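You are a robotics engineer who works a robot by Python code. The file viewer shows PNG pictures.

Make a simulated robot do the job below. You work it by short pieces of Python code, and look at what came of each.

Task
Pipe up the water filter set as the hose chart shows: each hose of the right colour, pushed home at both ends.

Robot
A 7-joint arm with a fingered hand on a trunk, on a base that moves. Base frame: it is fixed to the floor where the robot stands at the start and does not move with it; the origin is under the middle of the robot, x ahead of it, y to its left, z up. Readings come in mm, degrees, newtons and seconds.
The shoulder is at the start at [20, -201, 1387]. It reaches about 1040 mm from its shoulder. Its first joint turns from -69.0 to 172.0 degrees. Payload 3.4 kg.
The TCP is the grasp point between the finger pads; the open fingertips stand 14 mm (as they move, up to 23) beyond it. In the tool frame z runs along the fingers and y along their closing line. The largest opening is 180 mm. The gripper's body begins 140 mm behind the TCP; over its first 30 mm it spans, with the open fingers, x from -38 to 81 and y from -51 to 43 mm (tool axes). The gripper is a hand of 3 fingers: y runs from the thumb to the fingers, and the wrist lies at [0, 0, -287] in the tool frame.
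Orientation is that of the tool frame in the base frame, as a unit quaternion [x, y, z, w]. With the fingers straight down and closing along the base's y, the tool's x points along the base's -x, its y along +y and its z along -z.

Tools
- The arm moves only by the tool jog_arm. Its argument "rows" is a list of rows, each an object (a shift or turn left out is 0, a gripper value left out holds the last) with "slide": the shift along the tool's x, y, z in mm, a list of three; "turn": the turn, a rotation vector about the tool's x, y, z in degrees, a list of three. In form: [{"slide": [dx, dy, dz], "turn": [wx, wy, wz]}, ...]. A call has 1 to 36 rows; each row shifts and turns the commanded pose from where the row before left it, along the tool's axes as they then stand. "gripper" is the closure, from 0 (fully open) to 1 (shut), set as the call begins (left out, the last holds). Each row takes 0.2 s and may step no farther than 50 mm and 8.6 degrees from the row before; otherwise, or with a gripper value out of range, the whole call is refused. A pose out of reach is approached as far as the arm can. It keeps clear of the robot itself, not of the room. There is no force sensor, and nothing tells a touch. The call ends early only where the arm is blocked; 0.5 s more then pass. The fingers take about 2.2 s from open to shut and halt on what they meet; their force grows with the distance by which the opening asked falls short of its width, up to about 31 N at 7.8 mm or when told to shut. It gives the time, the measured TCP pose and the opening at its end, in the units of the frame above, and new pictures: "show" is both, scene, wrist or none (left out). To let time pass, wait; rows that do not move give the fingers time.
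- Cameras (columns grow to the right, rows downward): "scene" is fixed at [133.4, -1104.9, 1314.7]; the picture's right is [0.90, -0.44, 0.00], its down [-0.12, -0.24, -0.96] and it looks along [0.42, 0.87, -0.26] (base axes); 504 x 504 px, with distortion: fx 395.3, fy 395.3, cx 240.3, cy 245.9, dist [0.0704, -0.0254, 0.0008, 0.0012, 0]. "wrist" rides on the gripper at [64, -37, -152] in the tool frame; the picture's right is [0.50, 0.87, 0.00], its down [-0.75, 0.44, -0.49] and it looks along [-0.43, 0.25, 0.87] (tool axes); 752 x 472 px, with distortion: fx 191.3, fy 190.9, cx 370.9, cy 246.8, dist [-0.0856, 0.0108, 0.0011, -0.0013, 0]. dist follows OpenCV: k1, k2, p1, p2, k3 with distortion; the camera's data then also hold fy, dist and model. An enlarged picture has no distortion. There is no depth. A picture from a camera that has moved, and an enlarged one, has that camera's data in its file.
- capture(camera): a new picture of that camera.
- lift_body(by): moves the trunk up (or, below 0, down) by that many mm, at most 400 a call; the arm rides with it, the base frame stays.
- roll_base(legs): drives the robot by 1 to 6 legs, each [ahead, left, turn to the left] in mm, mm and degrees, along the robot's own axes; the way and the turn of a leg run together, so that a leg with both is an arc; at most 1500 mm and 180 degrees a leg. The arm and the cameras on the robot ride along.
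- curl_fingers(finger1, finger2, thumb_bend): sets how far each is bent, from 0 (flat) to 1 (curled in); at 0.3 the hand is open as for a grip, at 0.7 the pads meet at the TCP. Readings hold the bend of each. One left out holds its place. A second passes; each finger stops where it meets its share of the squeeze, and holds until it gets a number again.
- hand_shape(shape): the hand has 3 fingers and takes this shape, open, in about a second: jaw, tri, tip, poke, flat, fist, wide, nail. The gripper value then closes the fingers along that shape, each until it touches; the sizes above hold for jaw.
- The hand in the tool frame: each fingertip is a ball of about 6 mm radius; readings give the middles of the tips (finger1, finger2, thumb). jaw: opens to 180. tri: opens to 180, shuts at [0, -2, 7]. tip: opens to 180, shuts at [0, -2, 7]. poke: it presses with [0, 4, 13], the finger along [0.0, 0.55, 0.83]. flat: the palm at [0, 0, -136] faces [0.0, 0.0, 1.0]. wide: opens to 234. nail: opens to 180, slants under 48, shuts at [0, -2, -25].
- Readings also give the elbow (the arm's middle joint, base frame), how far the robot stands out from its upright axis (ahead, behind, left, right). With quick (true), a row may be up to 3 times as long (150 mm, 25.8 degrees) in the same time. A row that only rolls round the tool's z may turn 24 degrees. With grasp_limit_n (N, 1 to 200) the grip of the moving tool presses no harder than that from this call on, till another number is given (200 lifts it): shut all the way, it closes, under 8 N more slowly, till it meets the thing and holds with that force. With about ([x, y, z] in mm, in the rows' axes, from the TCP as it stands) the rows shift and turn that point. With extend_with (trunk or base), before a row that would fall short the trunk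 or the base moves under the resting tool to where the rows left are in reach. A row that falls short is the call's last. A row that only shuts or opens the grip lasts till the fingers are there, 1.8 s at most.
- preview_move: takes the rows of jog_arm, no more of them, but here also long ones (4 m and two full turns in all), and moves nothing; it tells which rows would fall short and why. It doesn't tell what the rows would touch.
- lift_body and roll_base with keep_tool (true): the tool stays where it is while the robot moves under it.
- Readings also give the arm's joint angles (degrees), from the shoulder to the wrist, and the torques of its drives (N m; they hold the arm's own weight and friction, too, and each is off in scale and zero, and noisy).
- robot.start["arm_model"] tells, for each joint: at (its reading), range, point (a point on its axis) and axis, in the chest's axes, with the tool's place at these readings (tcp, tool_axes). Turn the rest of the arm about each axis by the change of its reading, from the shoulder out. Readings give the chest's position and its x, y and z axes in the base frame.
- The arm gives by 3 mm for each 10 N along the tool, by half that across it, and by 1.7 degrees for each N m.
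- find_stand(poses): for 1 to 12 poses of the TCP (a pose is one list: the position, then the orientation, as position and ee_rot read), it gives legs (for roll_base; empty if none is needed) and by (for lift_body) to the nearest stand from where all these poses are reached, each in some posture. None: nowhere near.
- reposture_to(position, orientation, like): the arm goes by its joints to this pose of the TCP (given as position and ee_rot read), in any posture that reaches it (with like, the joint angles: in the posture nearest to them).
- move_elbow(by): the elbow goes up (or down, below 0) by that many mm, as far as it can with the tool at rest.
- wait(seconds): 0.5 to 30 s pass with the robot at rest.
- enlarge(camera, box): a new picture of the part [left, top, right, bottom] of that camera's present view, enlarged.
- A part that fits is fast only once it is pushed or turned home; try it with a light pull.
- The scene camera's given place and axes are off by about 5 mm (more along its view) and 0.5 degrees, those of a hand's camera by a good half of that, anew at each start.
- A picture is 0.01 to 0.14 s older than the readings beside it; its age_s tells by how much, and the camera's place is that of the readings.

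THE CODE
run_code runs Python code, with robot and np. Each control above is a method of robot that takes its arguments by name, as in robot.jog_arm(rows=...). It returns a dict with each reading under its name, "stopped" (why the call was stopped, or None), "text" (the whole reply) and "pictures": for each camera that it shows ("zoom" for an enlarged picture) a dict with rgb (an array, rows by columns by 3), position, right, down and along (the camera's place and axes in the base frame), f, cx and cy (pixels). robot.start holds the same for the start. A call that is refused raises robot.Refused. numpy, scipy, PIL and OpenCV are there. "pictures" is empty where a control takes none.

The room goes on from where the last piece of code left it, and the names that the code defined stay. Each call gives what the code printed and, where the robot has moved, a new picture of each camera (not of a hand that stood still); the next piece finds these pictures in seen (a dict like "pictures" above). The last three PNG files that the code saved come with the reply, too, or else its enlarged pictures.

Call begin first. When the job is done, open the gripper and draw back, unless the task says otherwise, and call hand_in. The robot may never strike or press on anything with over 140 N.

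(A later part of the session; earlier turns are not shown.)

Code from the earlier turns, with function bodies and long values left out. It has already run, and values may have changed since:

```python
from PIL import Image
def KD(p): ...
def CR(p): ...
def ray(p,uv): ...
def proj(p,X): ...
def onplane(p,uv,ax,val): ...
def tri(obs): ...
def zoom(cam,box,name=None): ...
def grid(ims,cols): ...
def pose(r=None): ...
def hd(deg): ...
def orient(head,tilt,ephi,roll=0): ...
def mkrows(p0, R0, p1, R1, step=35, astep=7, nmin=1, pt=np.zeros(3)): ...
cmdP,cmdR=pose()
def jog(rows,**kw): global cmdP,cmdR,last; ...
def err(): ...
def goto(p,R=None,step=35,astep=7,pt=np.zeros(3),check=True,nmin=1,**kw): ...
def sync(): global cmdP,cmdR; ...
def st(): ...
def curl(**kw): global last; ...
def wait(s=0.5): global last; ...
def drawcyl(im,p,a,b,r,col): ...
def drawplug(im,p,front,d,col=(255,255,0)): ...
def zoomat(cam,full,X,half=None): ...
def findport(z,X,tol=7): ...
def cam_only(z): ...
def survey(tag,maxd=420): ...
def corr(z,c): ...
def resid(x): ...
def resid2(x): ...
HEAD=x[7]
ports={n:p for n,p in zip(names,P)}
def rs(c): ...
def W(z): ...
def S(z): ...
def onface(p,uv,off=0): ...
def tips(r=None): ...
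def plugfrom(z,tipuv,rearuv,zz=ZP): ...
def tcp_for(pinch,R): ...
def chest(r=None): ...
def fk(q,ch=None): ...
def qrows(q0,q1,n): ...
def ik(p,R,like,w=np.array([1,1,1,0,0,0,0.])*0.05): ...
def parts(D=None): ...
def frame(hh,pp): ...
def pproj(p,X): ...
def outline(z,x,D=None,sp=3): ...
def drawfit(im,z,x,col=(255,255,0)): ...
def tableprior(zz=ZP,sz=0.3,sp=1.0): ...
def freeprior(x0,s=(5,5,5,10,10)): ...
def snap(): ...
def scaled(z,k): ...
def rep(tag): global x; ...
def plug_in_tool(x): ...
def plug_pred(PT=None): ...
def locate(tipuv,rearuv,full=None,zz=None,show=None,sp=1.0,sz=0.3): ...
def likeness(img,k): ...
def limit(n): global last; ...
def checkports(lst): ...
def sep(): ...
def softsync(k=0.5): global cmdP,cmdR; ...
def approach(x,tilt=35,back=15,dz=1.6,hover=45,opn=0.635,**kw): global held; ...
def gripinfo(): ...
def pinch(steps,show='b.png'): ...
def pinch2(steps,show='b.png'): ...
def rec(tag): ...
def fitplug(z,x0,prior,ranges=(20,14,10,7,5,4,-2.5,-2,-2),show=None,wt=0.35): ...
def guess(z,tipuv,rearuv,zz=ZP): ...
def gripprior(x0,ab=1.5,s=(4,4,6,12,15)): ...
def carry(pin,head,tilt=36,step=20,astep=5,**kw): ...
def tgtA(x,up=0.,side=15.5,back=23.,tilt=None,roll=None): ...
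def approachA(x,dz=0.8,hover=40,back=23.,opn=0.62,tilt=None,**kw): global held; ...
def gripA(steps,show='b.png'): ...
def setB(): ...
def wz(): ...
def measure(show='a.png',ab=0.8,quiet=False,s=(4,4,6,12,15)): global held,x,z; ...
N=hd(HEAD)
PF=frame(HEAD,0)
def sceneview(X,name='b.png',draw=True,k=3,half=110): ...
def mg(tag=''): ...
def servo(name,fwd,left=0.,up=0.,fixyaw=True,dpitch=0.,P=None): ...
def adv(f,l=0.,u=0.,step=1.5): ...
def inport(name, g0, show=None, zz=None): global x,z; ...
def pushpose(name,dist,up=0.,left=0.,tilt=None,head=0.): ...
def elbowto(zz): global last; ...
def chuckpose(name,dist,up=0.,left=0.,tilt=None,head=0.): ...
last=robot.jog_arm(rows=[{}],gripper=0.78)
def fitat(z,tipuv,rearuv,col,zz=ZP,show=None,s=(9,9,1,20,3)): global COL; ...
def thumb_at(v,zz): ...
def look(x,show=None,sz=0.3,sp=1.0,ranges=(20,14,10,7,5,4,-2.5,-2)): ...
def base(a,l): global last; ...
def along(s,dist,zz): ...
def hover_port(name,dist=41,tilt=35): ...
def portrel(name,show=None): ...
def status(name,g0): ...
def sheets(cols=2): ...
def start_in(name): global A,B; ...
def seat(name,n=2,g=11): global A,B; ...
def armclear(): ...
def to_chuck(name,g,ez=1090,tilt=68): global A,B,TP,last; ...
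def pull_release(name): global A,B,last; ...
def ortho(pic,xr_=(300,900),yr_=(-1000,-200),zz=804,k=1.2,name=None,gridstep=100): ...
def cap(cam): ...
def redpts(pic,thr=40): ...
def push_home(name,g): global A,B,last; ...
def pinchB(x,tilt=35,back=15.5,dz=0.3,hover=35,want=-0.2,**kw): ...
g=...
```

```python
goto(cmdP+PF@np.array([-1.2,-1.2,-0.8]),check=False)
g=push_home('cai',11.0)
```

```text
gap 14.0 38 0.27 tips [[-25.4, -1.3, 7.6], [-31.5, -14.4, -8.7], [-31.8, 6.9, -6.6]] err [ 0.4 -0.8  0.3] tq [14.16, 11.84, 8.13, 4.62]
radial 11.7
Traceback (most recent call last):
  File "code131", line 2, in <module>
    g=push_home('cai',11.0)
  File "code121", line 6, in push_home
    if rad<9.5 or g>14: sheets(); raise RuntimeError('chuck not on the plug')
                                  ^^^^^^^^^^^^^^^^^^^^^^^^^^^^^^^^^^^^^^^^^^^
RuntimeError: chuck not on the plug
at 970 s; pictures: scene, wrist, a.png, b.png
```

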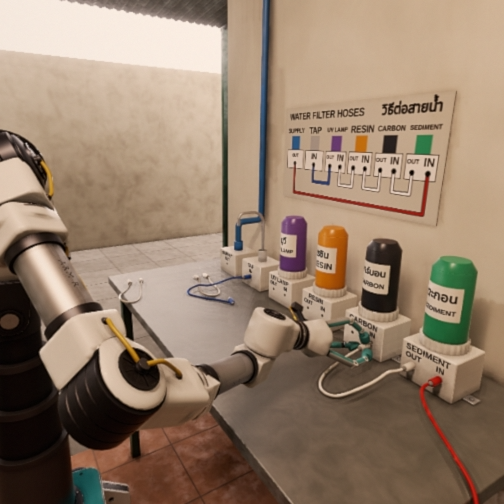

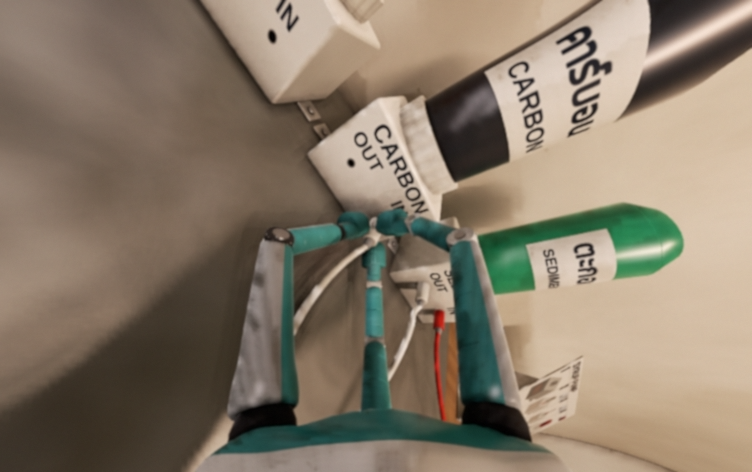

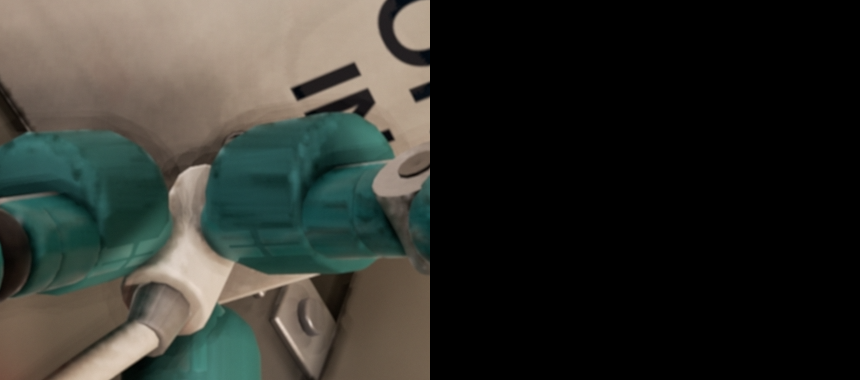

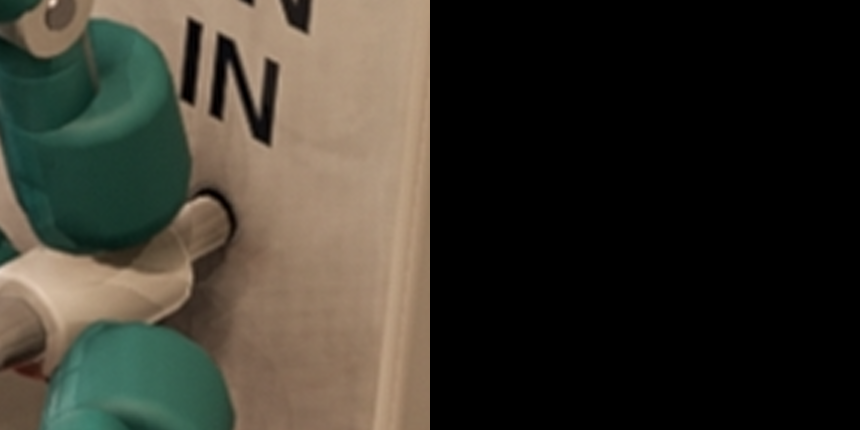

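```python
A=[];B=[]
adv(1.5,1.8,1.8); g=status('cai',12.5); adv(2.5); g=status('cai',10.5); sheets()
```

```text
gap 13.1 36 0.28 tips [[-24.8, -0.4, 8.3], [-31.7, -10.4, -6.8], [-31.5, 9.3, -4.4]] err [-0.8 -0.3  0.7] tq [14.62, 11.06, 8.26, 5.56]
gap 12.1 35 0.37 tips [[-25.5, -0.4, 7.9], [-30.4, -12.2, -8.2], [-30.0, 8.4, -5.5]] err [-1.8 -1.2 -0.4] tq [15.63, 10.21, 8.65, 4.86]
at 973 s; pictures: scene, wrist, a.png, b.png
```

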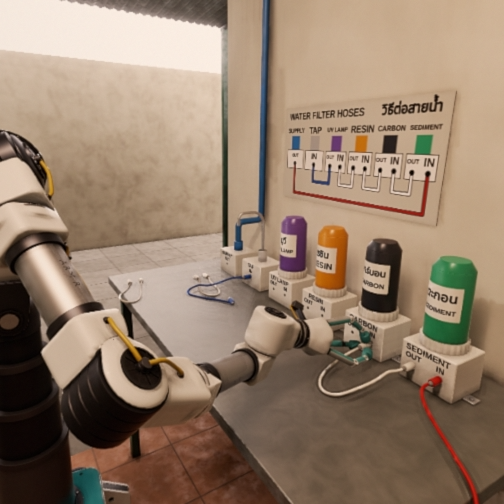

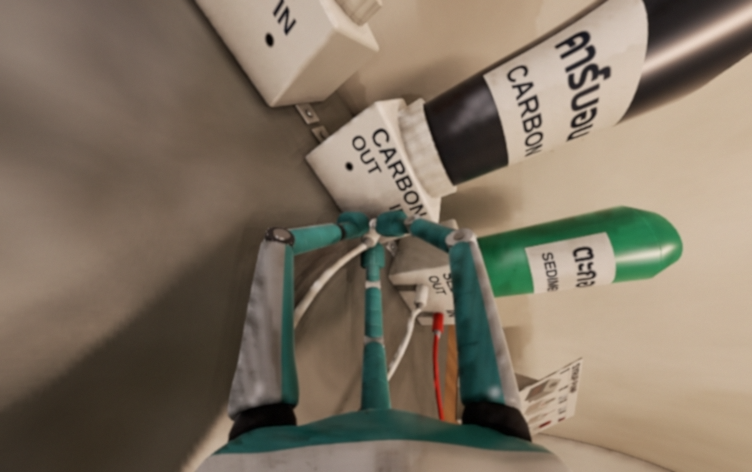

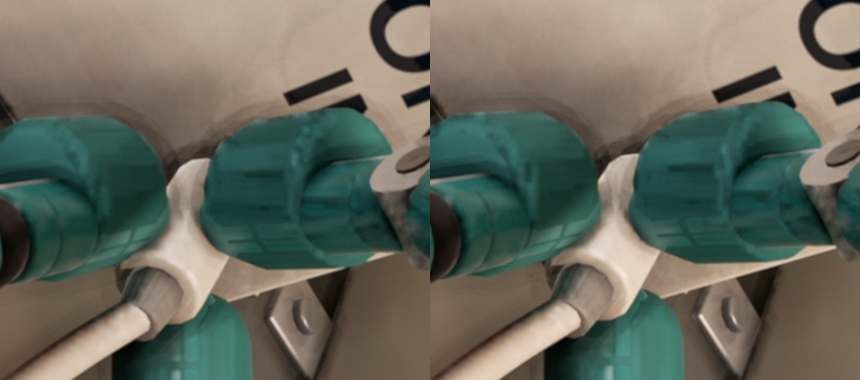

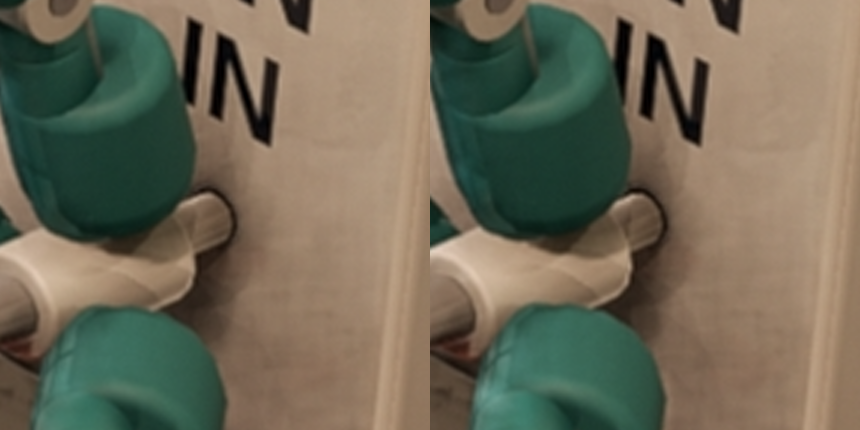

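```python
def push_only(name,g0):
    global A,B,last
    A=[];B=[]
    last=robot.jog_arm(rows=[{}],gripper=1.0,grasp_limit_n=25); wait(0.5)
    p0=pose()[0]; tot=0
    while True:
        stp=4 if tot<8 else 2.5
        adv(stp); tot+=stp; e=err()[0]@N; moved=(pose()[0]-p0)@N
        print('  pushed %.1f moved %.1f err %.1f'%(tot,moved,e),last['joint torques'][:4])
        if e<-9.5 or (moved>g0+0.5 and e<-6.5) or tot>g0+13: break
    g=status(name,0.5); sheets(); return g
push_only('cai',11.5)
```

```text
pushed 4.0 moved 2.8 err -1.1 [14.83, 10.19, 7.95, 4.91]
  pushed 8.0 moved 4.6 err -3.3 [16.42, 9.2, 8.49, 4.14]
  pushed 10.5 moved 6.0 err -4.4 [16.9, 8.85, 8.95, 4.24]
  pushed 13.0 moved 9.9 err -3.0 [16.82, 9.28, 8.87, 4.12]
  pushed 15.5 moved 11.4 err -4.1 [18.18, 9.48, 9.56, 3.72]
  pushed 18.0 moved 11.8 err -6.1 [19.69, 8.43, 10.59, 3.71]
  pushed 20.5 moved 10.9 err -9.5 [20.52, 7.83, 10.52, 2.95]
  pushed 23.0 moved 13.1 err -9.8 [20.52, 7.2, 10.94, 2.47]
few edges
gap -0.7 21 0.12 tips [[-12.1, 0.5, 9.5], [-16.0, -11.7, -3.3], [-15.6, 8.3, -0.6]] err [-9.8  0.   3.3] tq [20.52, 7.2, 10.94, 2.47]
at 986 s; pictures: scene, wrist, a.png, b.png
```

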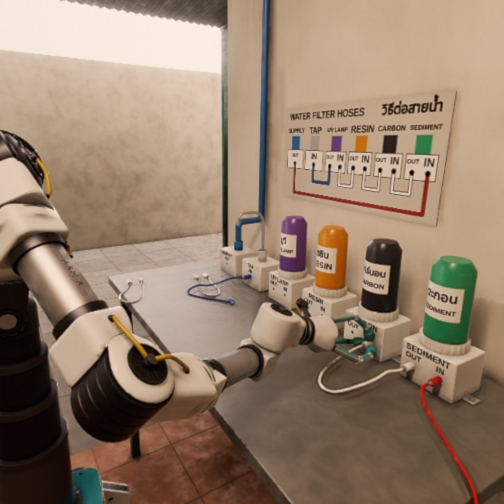

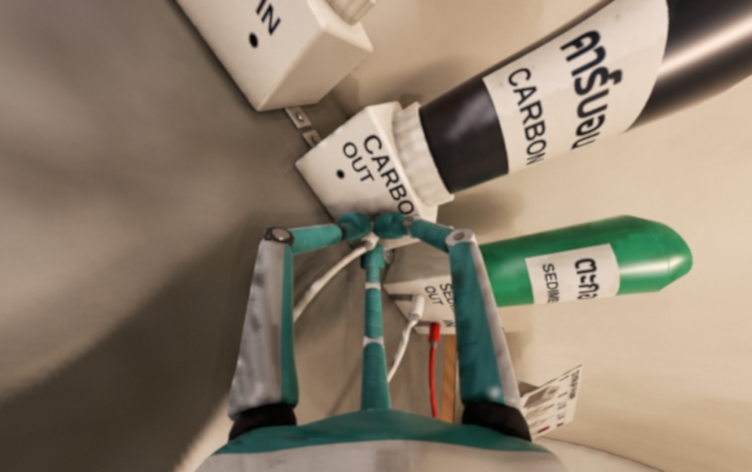

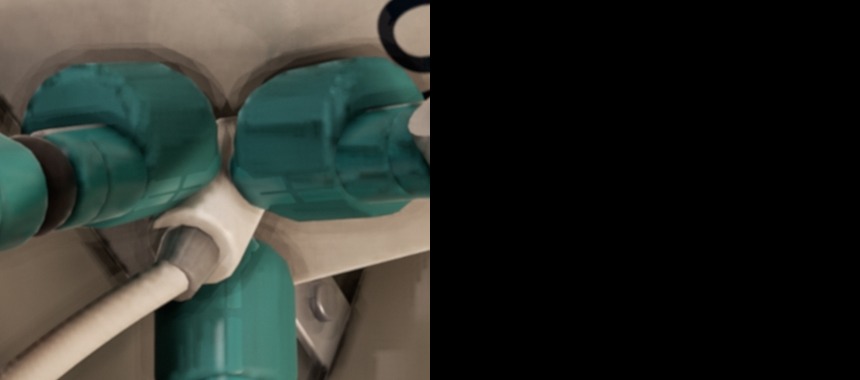

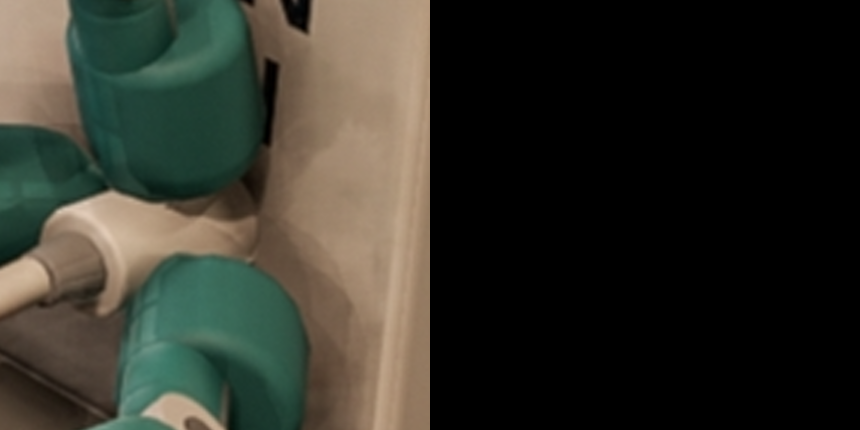

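```python
print(pull_release('cai'))
sync(); goto([690,-440,930],orient(HEAD,45,30)); goto([620,-300,960],orient(HEAD+10,30,30)); setB(); st()
base(0,230)
carry([520,80,960],30,15); wait(); st()
ortho(cap('wrist'),name='c.png',xr_=(280,860),yr_=(-250,450))
```

```text
gap -3.4 24 0.26 tips [[-13.3, 1.2, 10.2], [-18.1, -10.5, -4.0], [-17.7, 8.7, -0.3]] err [0.5 1.1 2.6] tq [12.08, 11.45, 7.03, 3.67]
gap -3.4 114 0.36 tips [[-6.5, 1.8, 25.9], [-22.2, -19.3, -12.4], [-21.7, 23.9, -12.1]] err [-0.6  0.8  0.1] tq [17.08, 10.46, 9.41, 5.22]
(np.float64(-3.356428663652588), np.float64(-3.405784720182598))
[1.0, 0.63, 0.63]
t 1004.8 pos [621.1, -300.4, 958.4] err [ 1.1 -0.4 -1.6] [-0.11 -0.08  0.02] q [60.9, 49.8, -68.4, 131.2, 47.1, -85.4, 119.3] elb [308.5, -647.8, 1122.4]
[38.1, 62.3, 0.2] None
t 1007.4 pos [621.3, -64.9, 959.7] err [0. 0. 0.] [0. 0. 0.] q [60.9, 50.0, -68.4, 131.2, 47.1, -85.3, 119.2] elb [308.1, -416.5, 1123.7]
t 1011.0 pos [523.5, 79.4, 968.6] err [-1.54 -3.5  -0.52] [-0.06 -0.1  -0.11] q [69.0, 28.6, -71.3, 130.1, 64.6, -101.8, 122.8] elb [397.8, -298.5, 1127.0]
at 1011 s; pictures: scene, wrist, a.png, b.png, c.png
```

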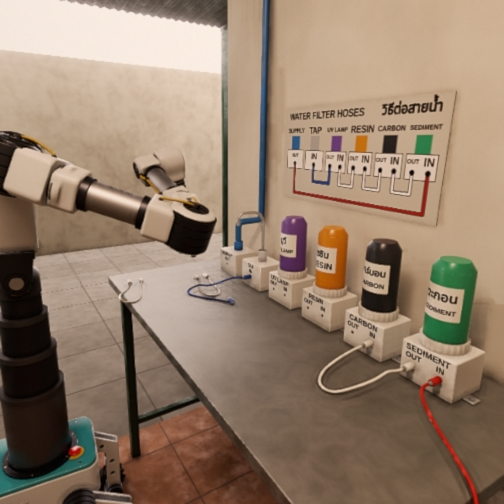

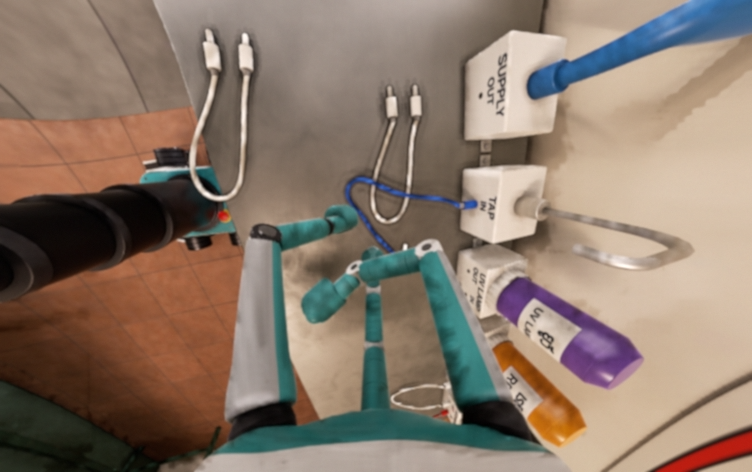

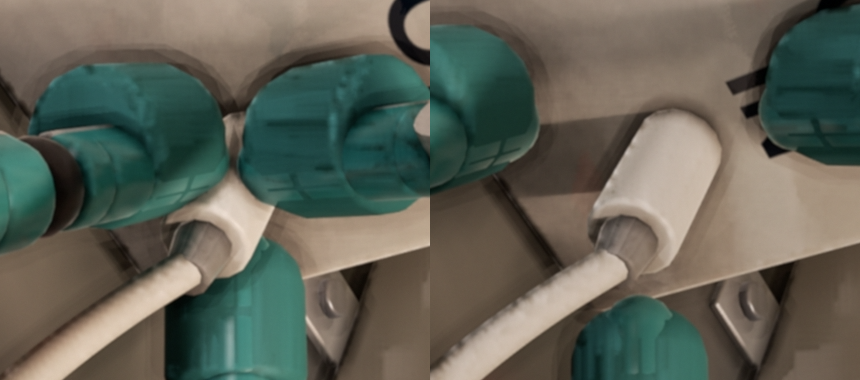

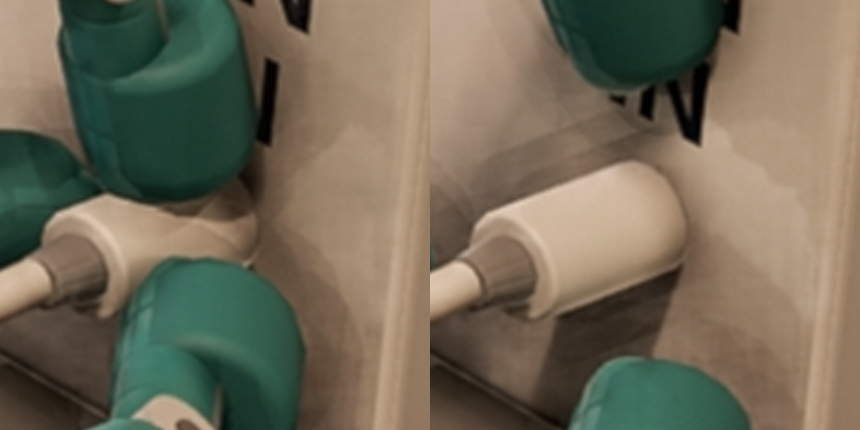

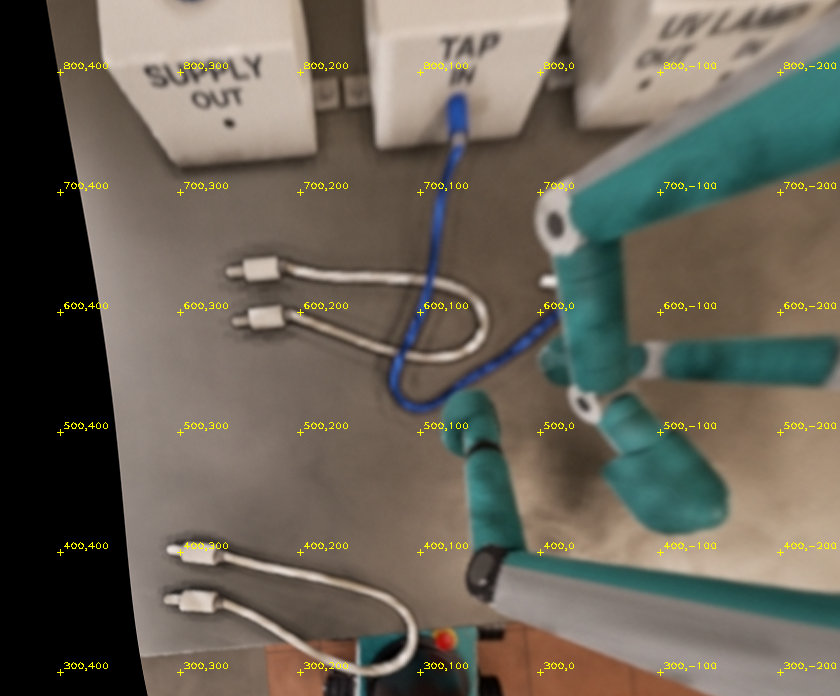

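```python
carry([590,-70,880],45,30); wait(); st()
z=W(zoom('wrist',[270,130,470,270],'a.png'))
ortho(cap('wrist'),name='c.png',xr_=(480,800),yr_=(-150,250),k=2.2,gridstep=50)
```

```text
t 1014.2 pos [590.2, -71.7, 889.4] err [-2.11 -3.99 -0.91] [ 0.05 -0.03  0.02] q [53.2, 58.5, -67.9, 128.5, 56.1, -64.9, 82.8] elb [255.6, -452.0, 1124.0]
at 1014 s; pictures: scene, wrist, a.png, c.png
```

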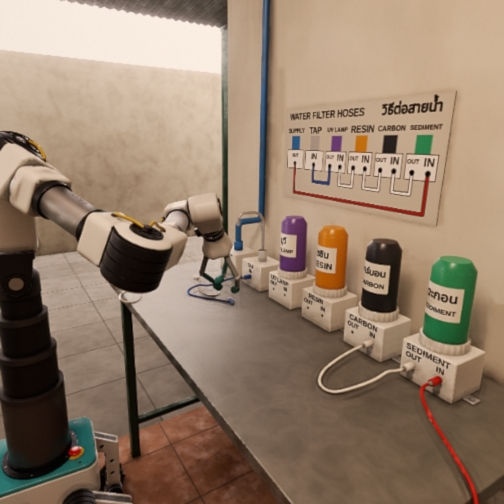

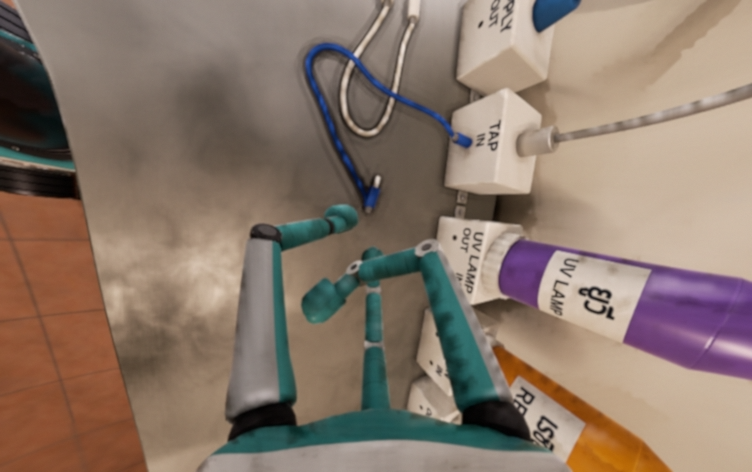

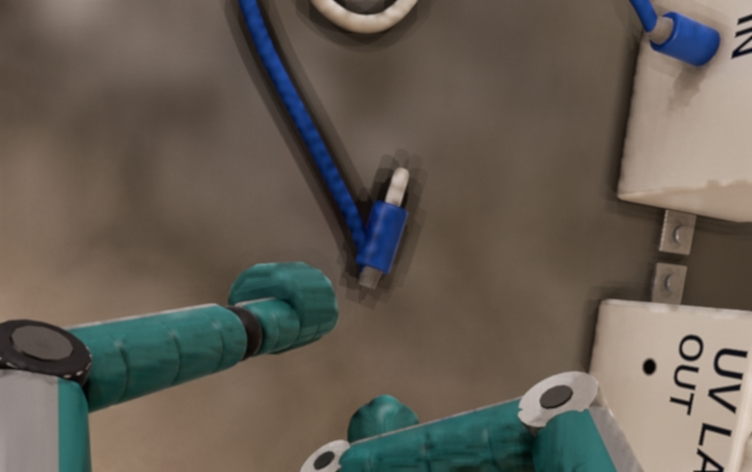

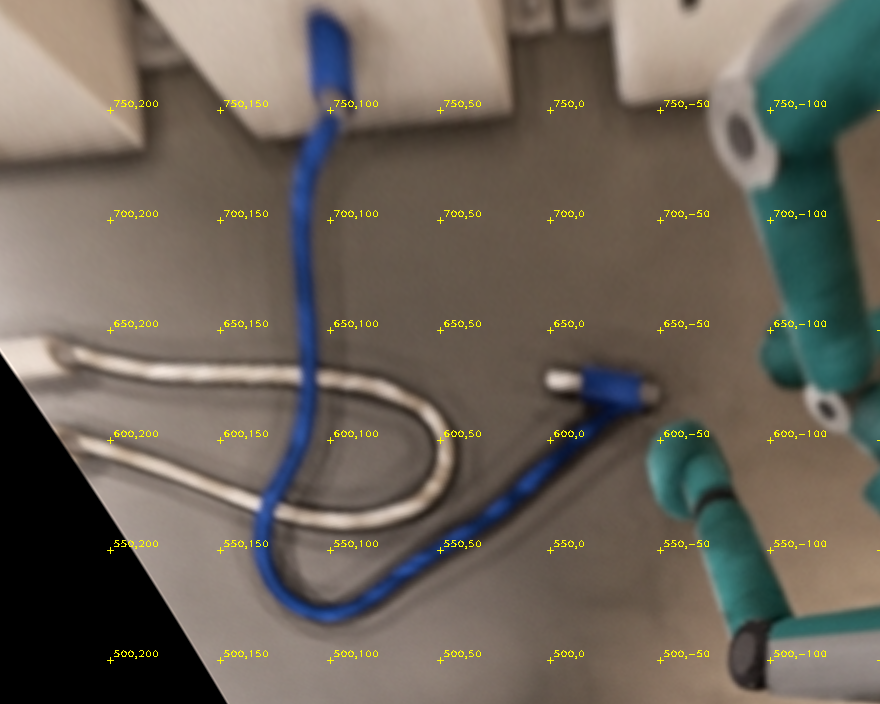

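```python
x=fitat(z,(401,170),(373,268),'blue',show='b.png'); x[2]=808; x[4]=0
piv=x[:3]-26*hd(x[3]); print(piv)
curl(finger2=0.5,thumb_bend=0.66); wait()
def thumb_to(p,R,**kw):
    ft=np.array(last['fingertips'][2]); return goto(np.array(p,float)-R.apply(ft),R,pt=ft,**kw)
R1=orient(35,12,30,roll=-12)
ft=np.array(last['fingertips']); print('rel z',R1.apply(ft-ft[2]).round(1))
```

```text
blue [624.36 -16.21 807.98  81.34  -0.19] {'n': 70, 'of': 75, 'med': 0.19}
[620.44 -41.92 808.  ]
rel z [[-42.  -28.7  69.2]
 [ 18.5 -57.7   8.3]
 [  0.    0.    0. ]]
at 1016 s; pictures: scene, wrist, b.png
```

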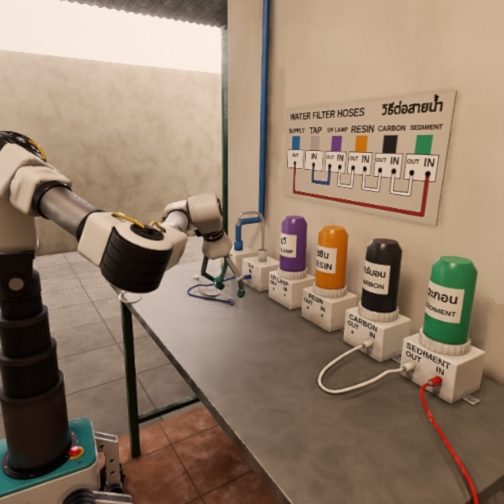

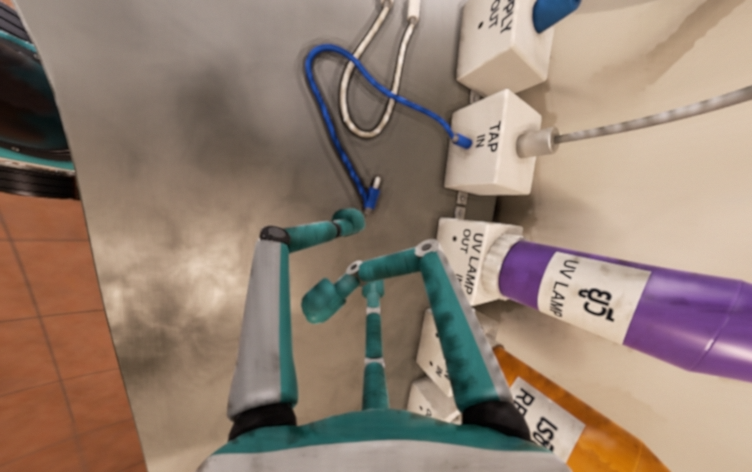

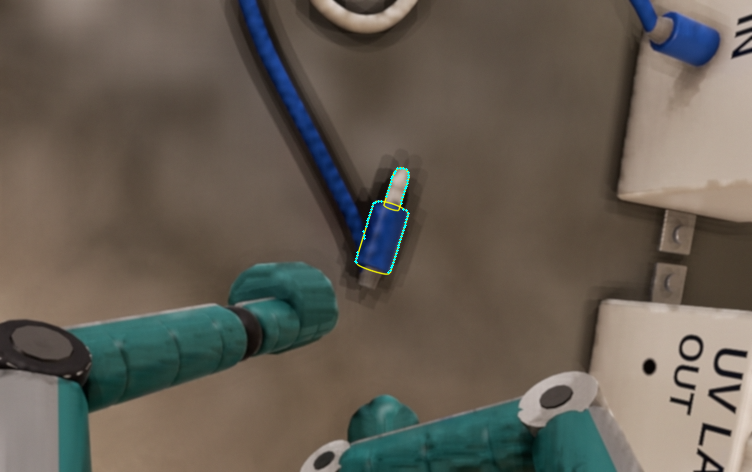

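```python
R1=orient(35,12,30,roll=-18)
def pol(a,r,zz): p=piv+r*hd(a); p[2]=zz; return p
sync(); thumb_to(pol(108,36,840),R1); wait(); softsync(); thumb_to(pol(108,36,810),R1,step=6,check=False); wait(); print(tips().round(1))
zoom('wrist',[270,130,470,270],'a.png')
for a in (95,80,65,50,38): thumb_to(pol(a,33,809.5),R1,step=3,check=False)
wait(); zoom('wrist',[270,130,470,270],'b.png')
goto(cmdP+[-3,6,35],step=10); wait(); z=W(zoom('wrist',[270,130,470,270],'c.png'))
```

```text
[[563.3 -30.7 877.7]
 [627.1 -64.7 823.2]
 [609.2  -8.  808.8]]
at 1028 s; pictures: scene, wrist, a.png, b.png, c.png
```

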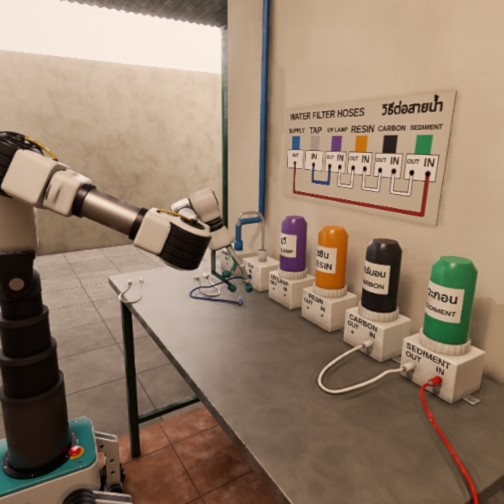

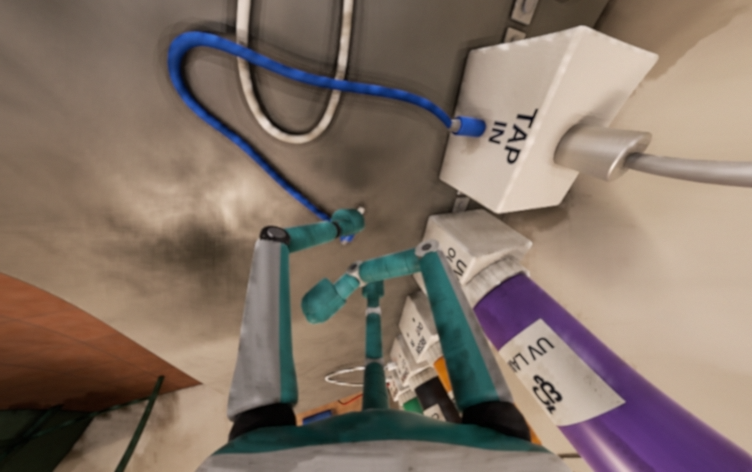

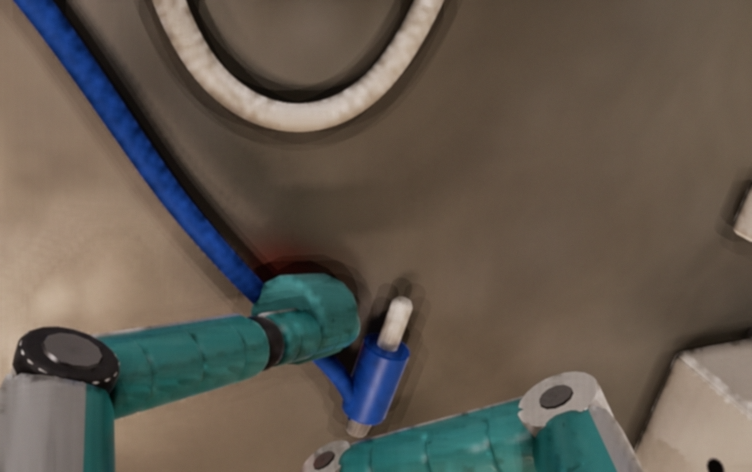

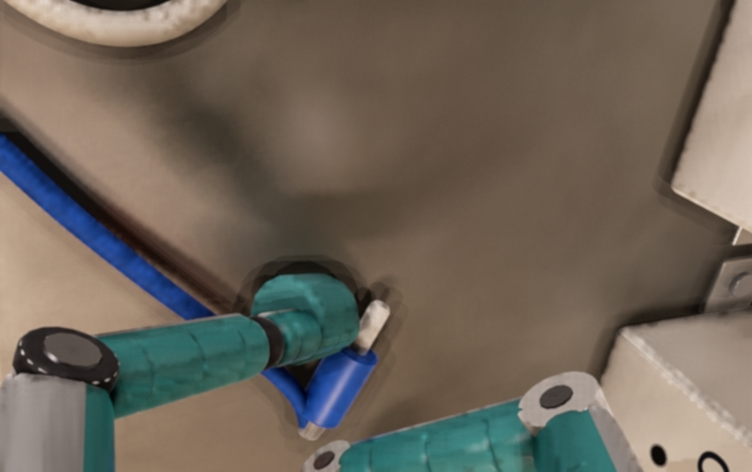

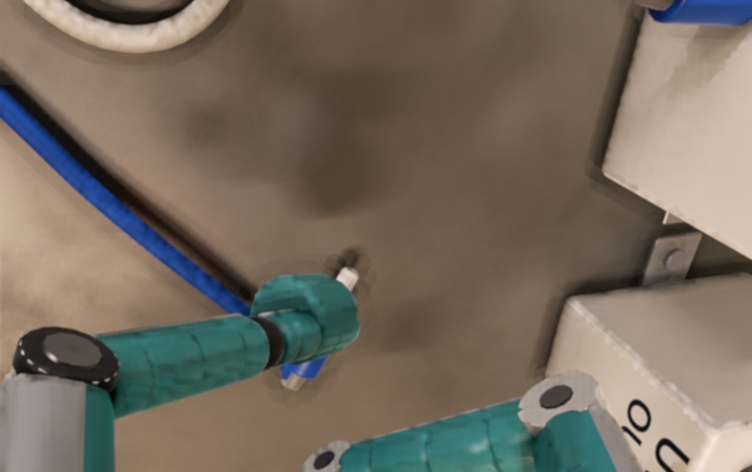

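```python
goto(cmdP+[-20,-15,0]); wait(); z=W(zoom('wrist',[270,130,470,270]))
x=fitat(z,proj(z,[[657,-18,808]])[0],proj(z,[[638,-55,808]])[0],'blue',show='a.png',s=(15,15,1,20,3))
```

```text
blue [652.1  -29.9  807.96  67.74  -0.13] {'n': 67, 'of': 87, 'med': 0.09}
at 1029 s; pictures: scene, wrist, a.png
```

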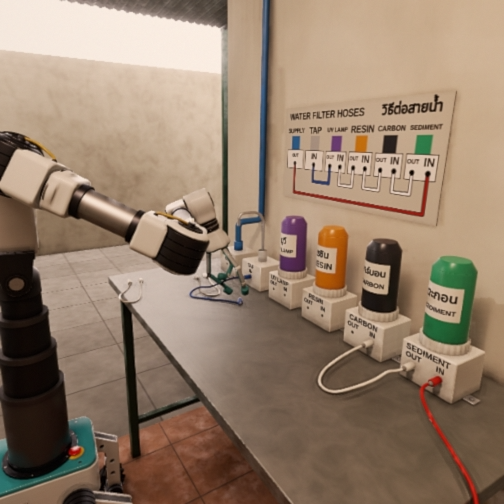

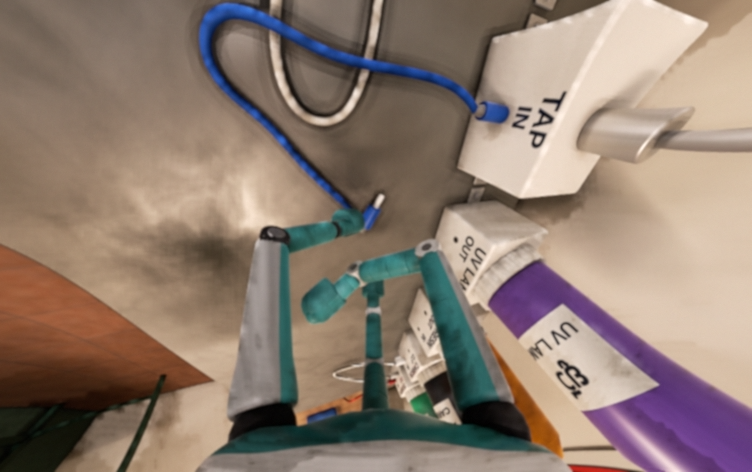

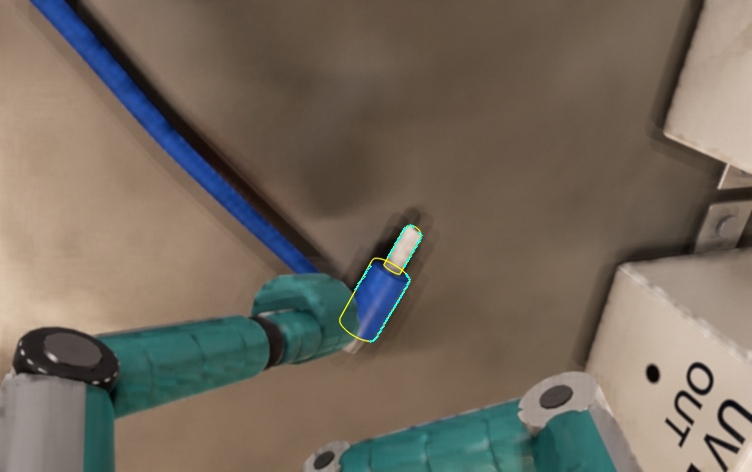

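```python
piv=x[:3]-26*hd(x[3])
softsync(); thumb_to(pol(95,38,835),R1); wait(); softsync(); thumb_to(pol(95,38,809.5),R1,step=6,check=False); wait()
A=[]
for i,(a,r) in enumerate([(75,38),(55,41),(38,44),(24,47)]):
    thumb_to(pol(a,r,809.5),R1,step=3,check=False); wait(); A.append(zoom('wrist',[290,170,450,270])['rgb'][::2,::2])
Image.fromarray(grid(A,2)).save('a.png')
goto(cmdP+[-3,6,35],step=10); goto(cmdP+[-25,-20,0]); wait(); z=W(zoom('wrist',[270,130,470,270],'c.png'))
```

```text
at 1043 s; pictures: scene, wrist, a.png, c.png
```

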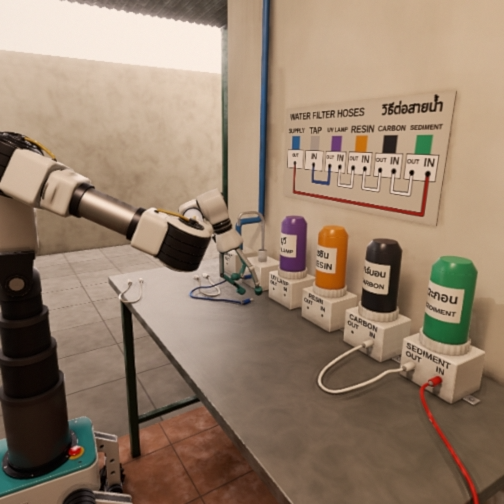

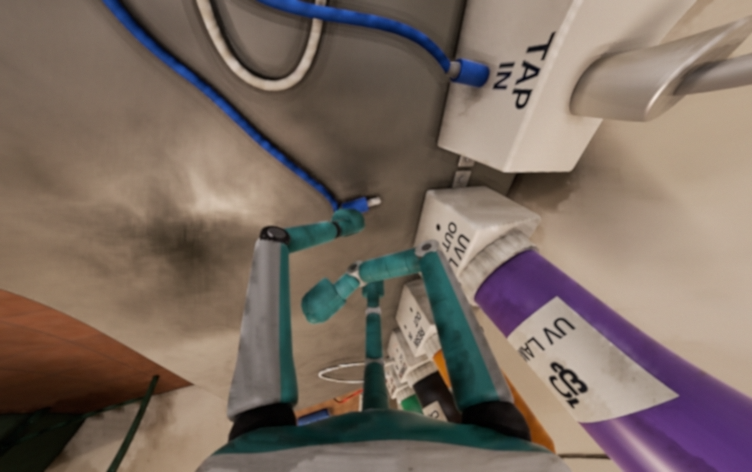

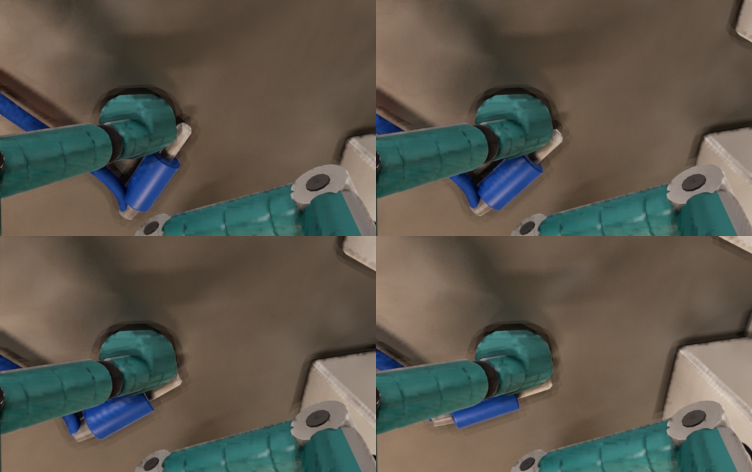

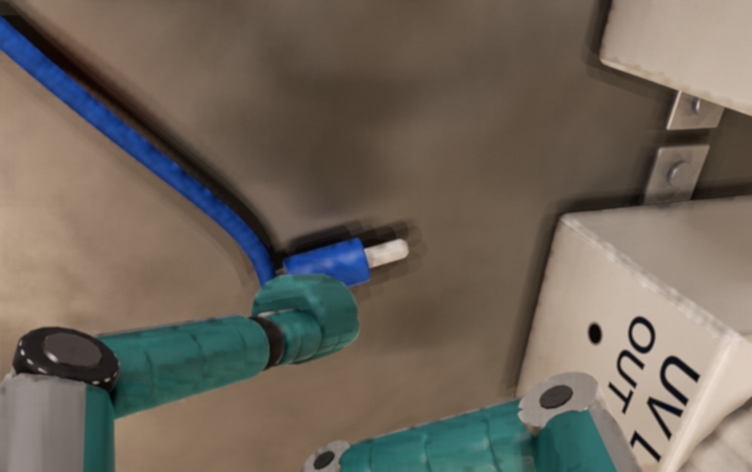

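```python
x=fitat(z,(408,247),(288,277),'blue'); x[2]=808; x[4]=0.5
curl(finger2=0.635,thumb_bend=0.635)
sync(); carry(x[:3]-35*hd(x[3])+[0,0,35],x[3],35); wait()
x=look(x,'a.png'); ortho(cap('wrist'),name='c.png',xr_=(580,780),yr_=(-130,100),k=3.5,gridstep=50)
```

```text
blue [678.95 -46.94 808.06  15.79   0.09] {'n': 71, 'of': 91, 'med': 0.2}
look [677.73 -48.19 808.03  16.     0.24] {'n': 132, 'of': 153, 'med': 0.17}
at 1046 s; pictures: scene, wrist, a.png, c.png
```

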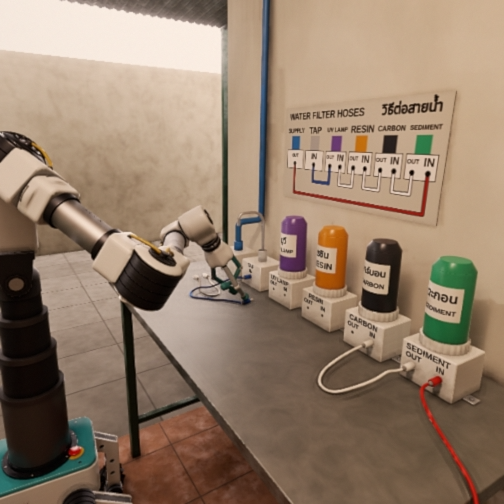

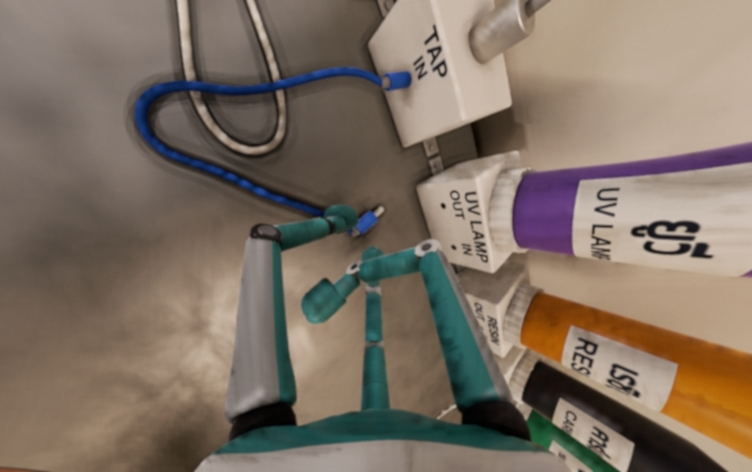

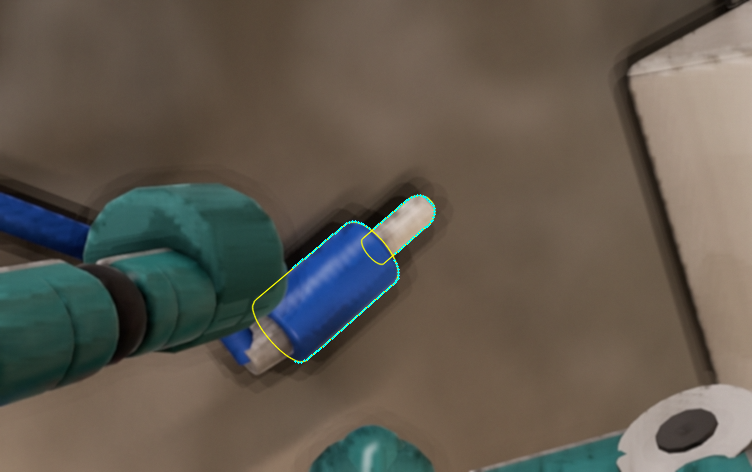

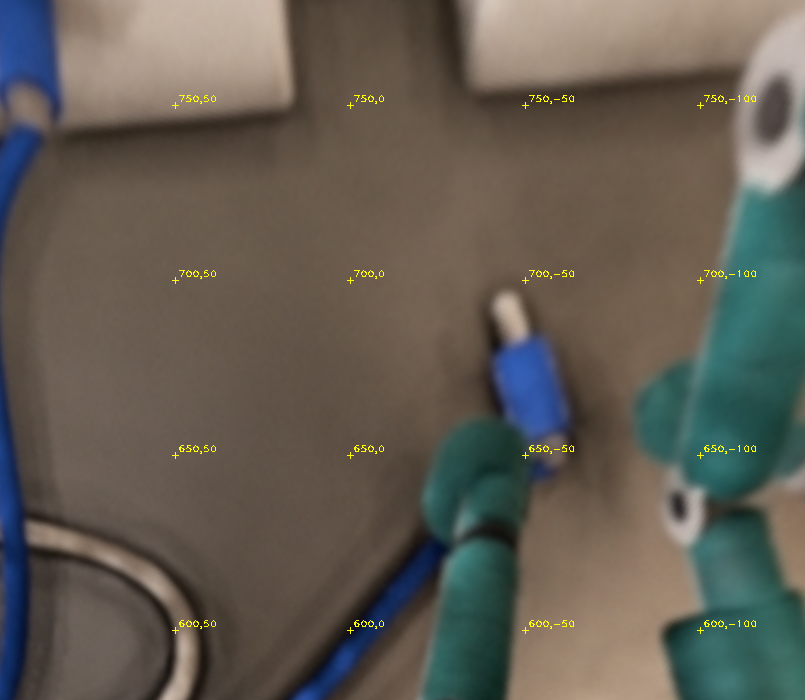

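```python
x[2]=808; x[4]=0.5
pinchB(x,back=15.5,hover=25)
carry(ports['uvo']-65*N+[0,0,-18],HEAD+3,35,step=6,astep=4,check=False); mg()
carry(ports['uvo']-44*N+[0,0,-2],HEAD,35,step=7,astep=4,check=False); wait(); mg('hover')
servo('uvo',-4); mg(); P,tip=portrel('uvo')
```

```text
look [677.93 -47.3  808.18  16.01   0.33] {'n': 175, 'of': 175, 'med': 0.45}
look [678.14 -47.52 808.36  16.     0.23] {'n': 185, 'of': 185, 'med': 0.31}
look [678.79 -44.92 808.45  19.15   0.24] {'n': 173, 'of': 186, 'med': 0.3}
tips in plug frame [[-19.6, -14.4, -0.5], [-16.6, 13.2, -0.1]]
t 1054.3 pos [664.9, -50.2, 818.9] err [-0.51  0.98 -0.2 ] [0.02 0.09 0.25] q [46.0, 44.0, -72.3, 115.4, 25.7, -67.6, 116.4] elb [285.9, -386.8, 1047.6]
  tips [[-16.5, -13.0, -0.7], [-16.3, 13.9, -0.9]] z [807.7 807.5] errz -1.1
lifted t 1061.8 plug [681.43 -45.28 813.06  18.74  -0.93] {'n': 140, 'of': 182, 'med': 0.14} tool [ 5.58  2.68 18.92] tilt 36.3 az 26.8
  back 16.4 above 0.7 side -1.4 sep 23.3
 t 1063.5 plug [713.28 -64.99 820.54  10.33  -0.68] {'n': 136, 'of': 182, 'med': 0.15} tool [ 6.51  2.98 19.73] tilt 35.7 az 27.6
  back 17.8 above 0.8 side -1.7 sep 23.2
hover t 1065.4 plug [733.8  -63.4  836.84   7.07  -0.29] {'n': 140, 'of': 183, 'med': 0.25} tool [ 5.28  2.6  20.13] tilt 35.5 az 27.7
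  back 17.0 above 1.9 side -1.5 sep 23.2
port seen [-0.04  1.36  0.  ] tip rel (fwd,left,up) [-8.37  1.28 -3.77] yaw 1.7 pitch -0.3
 t 1066.7 plug [738.33 -65.1  839.52   5.26  -1.18] {'n': 134, 'of': 182, 'med': 0.33} tool [ 5.8   3.51 20.14] tilt 35.9 az 28.3
  back 17.7 above 1.3 side -1.1 sep 23.2
port seen [0.26 0.72 0.  ] tip rel (fwd,left,up) [-4.32 -0.71 -1.34] yaw -0.1 pitch -1.2
at 1067 s; pictures: scene, wrist, a.png
```

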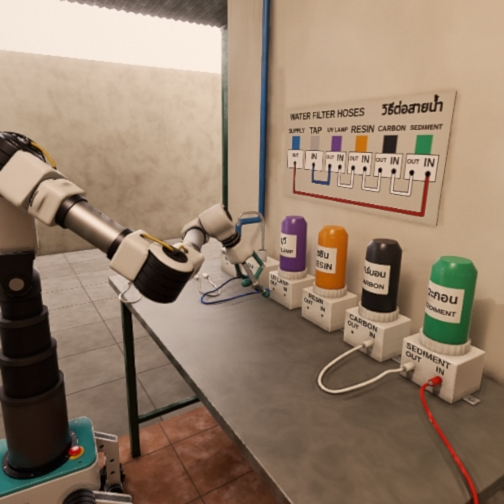

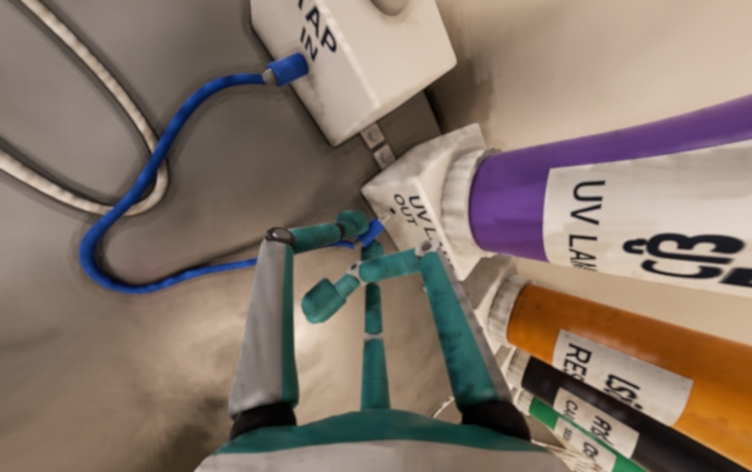

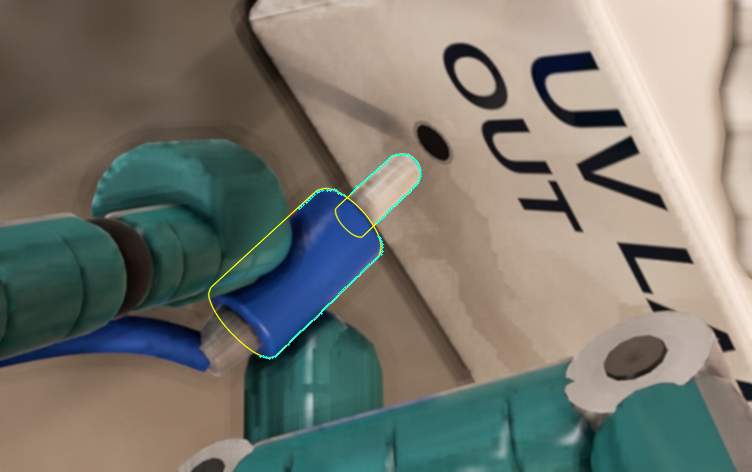

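```python
g=start_in('uvo')
```

```text
port seen [0.26 0.72 0.  ] tip rel (fwd,left,up) [-4.32 -0.71 -1.34] yaw -0.1 pitch -1.2
gap 16.2 85 0.26 tips [[-34.4, -13.6, 1.1], [-34.4, 9.2, 4.8]] err [ 0.3 -0.9  0.1] tq [20.43, 3.67, 9.52, 4.44]
gap 13.8 89 0.34 tips [[-31.0, -12.2, 0.3], [-31.0, 10.7, 4.0]] err [ 0.6  0.6 -0.6] tq [20.34, 3.67, 9.69, 4.49]
gap 12.5 89 0.45 tips [[-30.7, -11.4, 1.3], [-29.6, 11.3, 4.6]] err [-0.4  1.1  0.3] tq [20.8, 3.38, 9.7, 4.35]
gap 11.8 89 0.4 tips [[-29.7, -12.7, 0.8], [-28.6, 10.0, 4.1]] err [-1.9 -0.2 -0. ] tq [21.99, 3.62, 10.39, 3.73]
at 1072 s; pictures: scene, wrist, a.png, b.png
```

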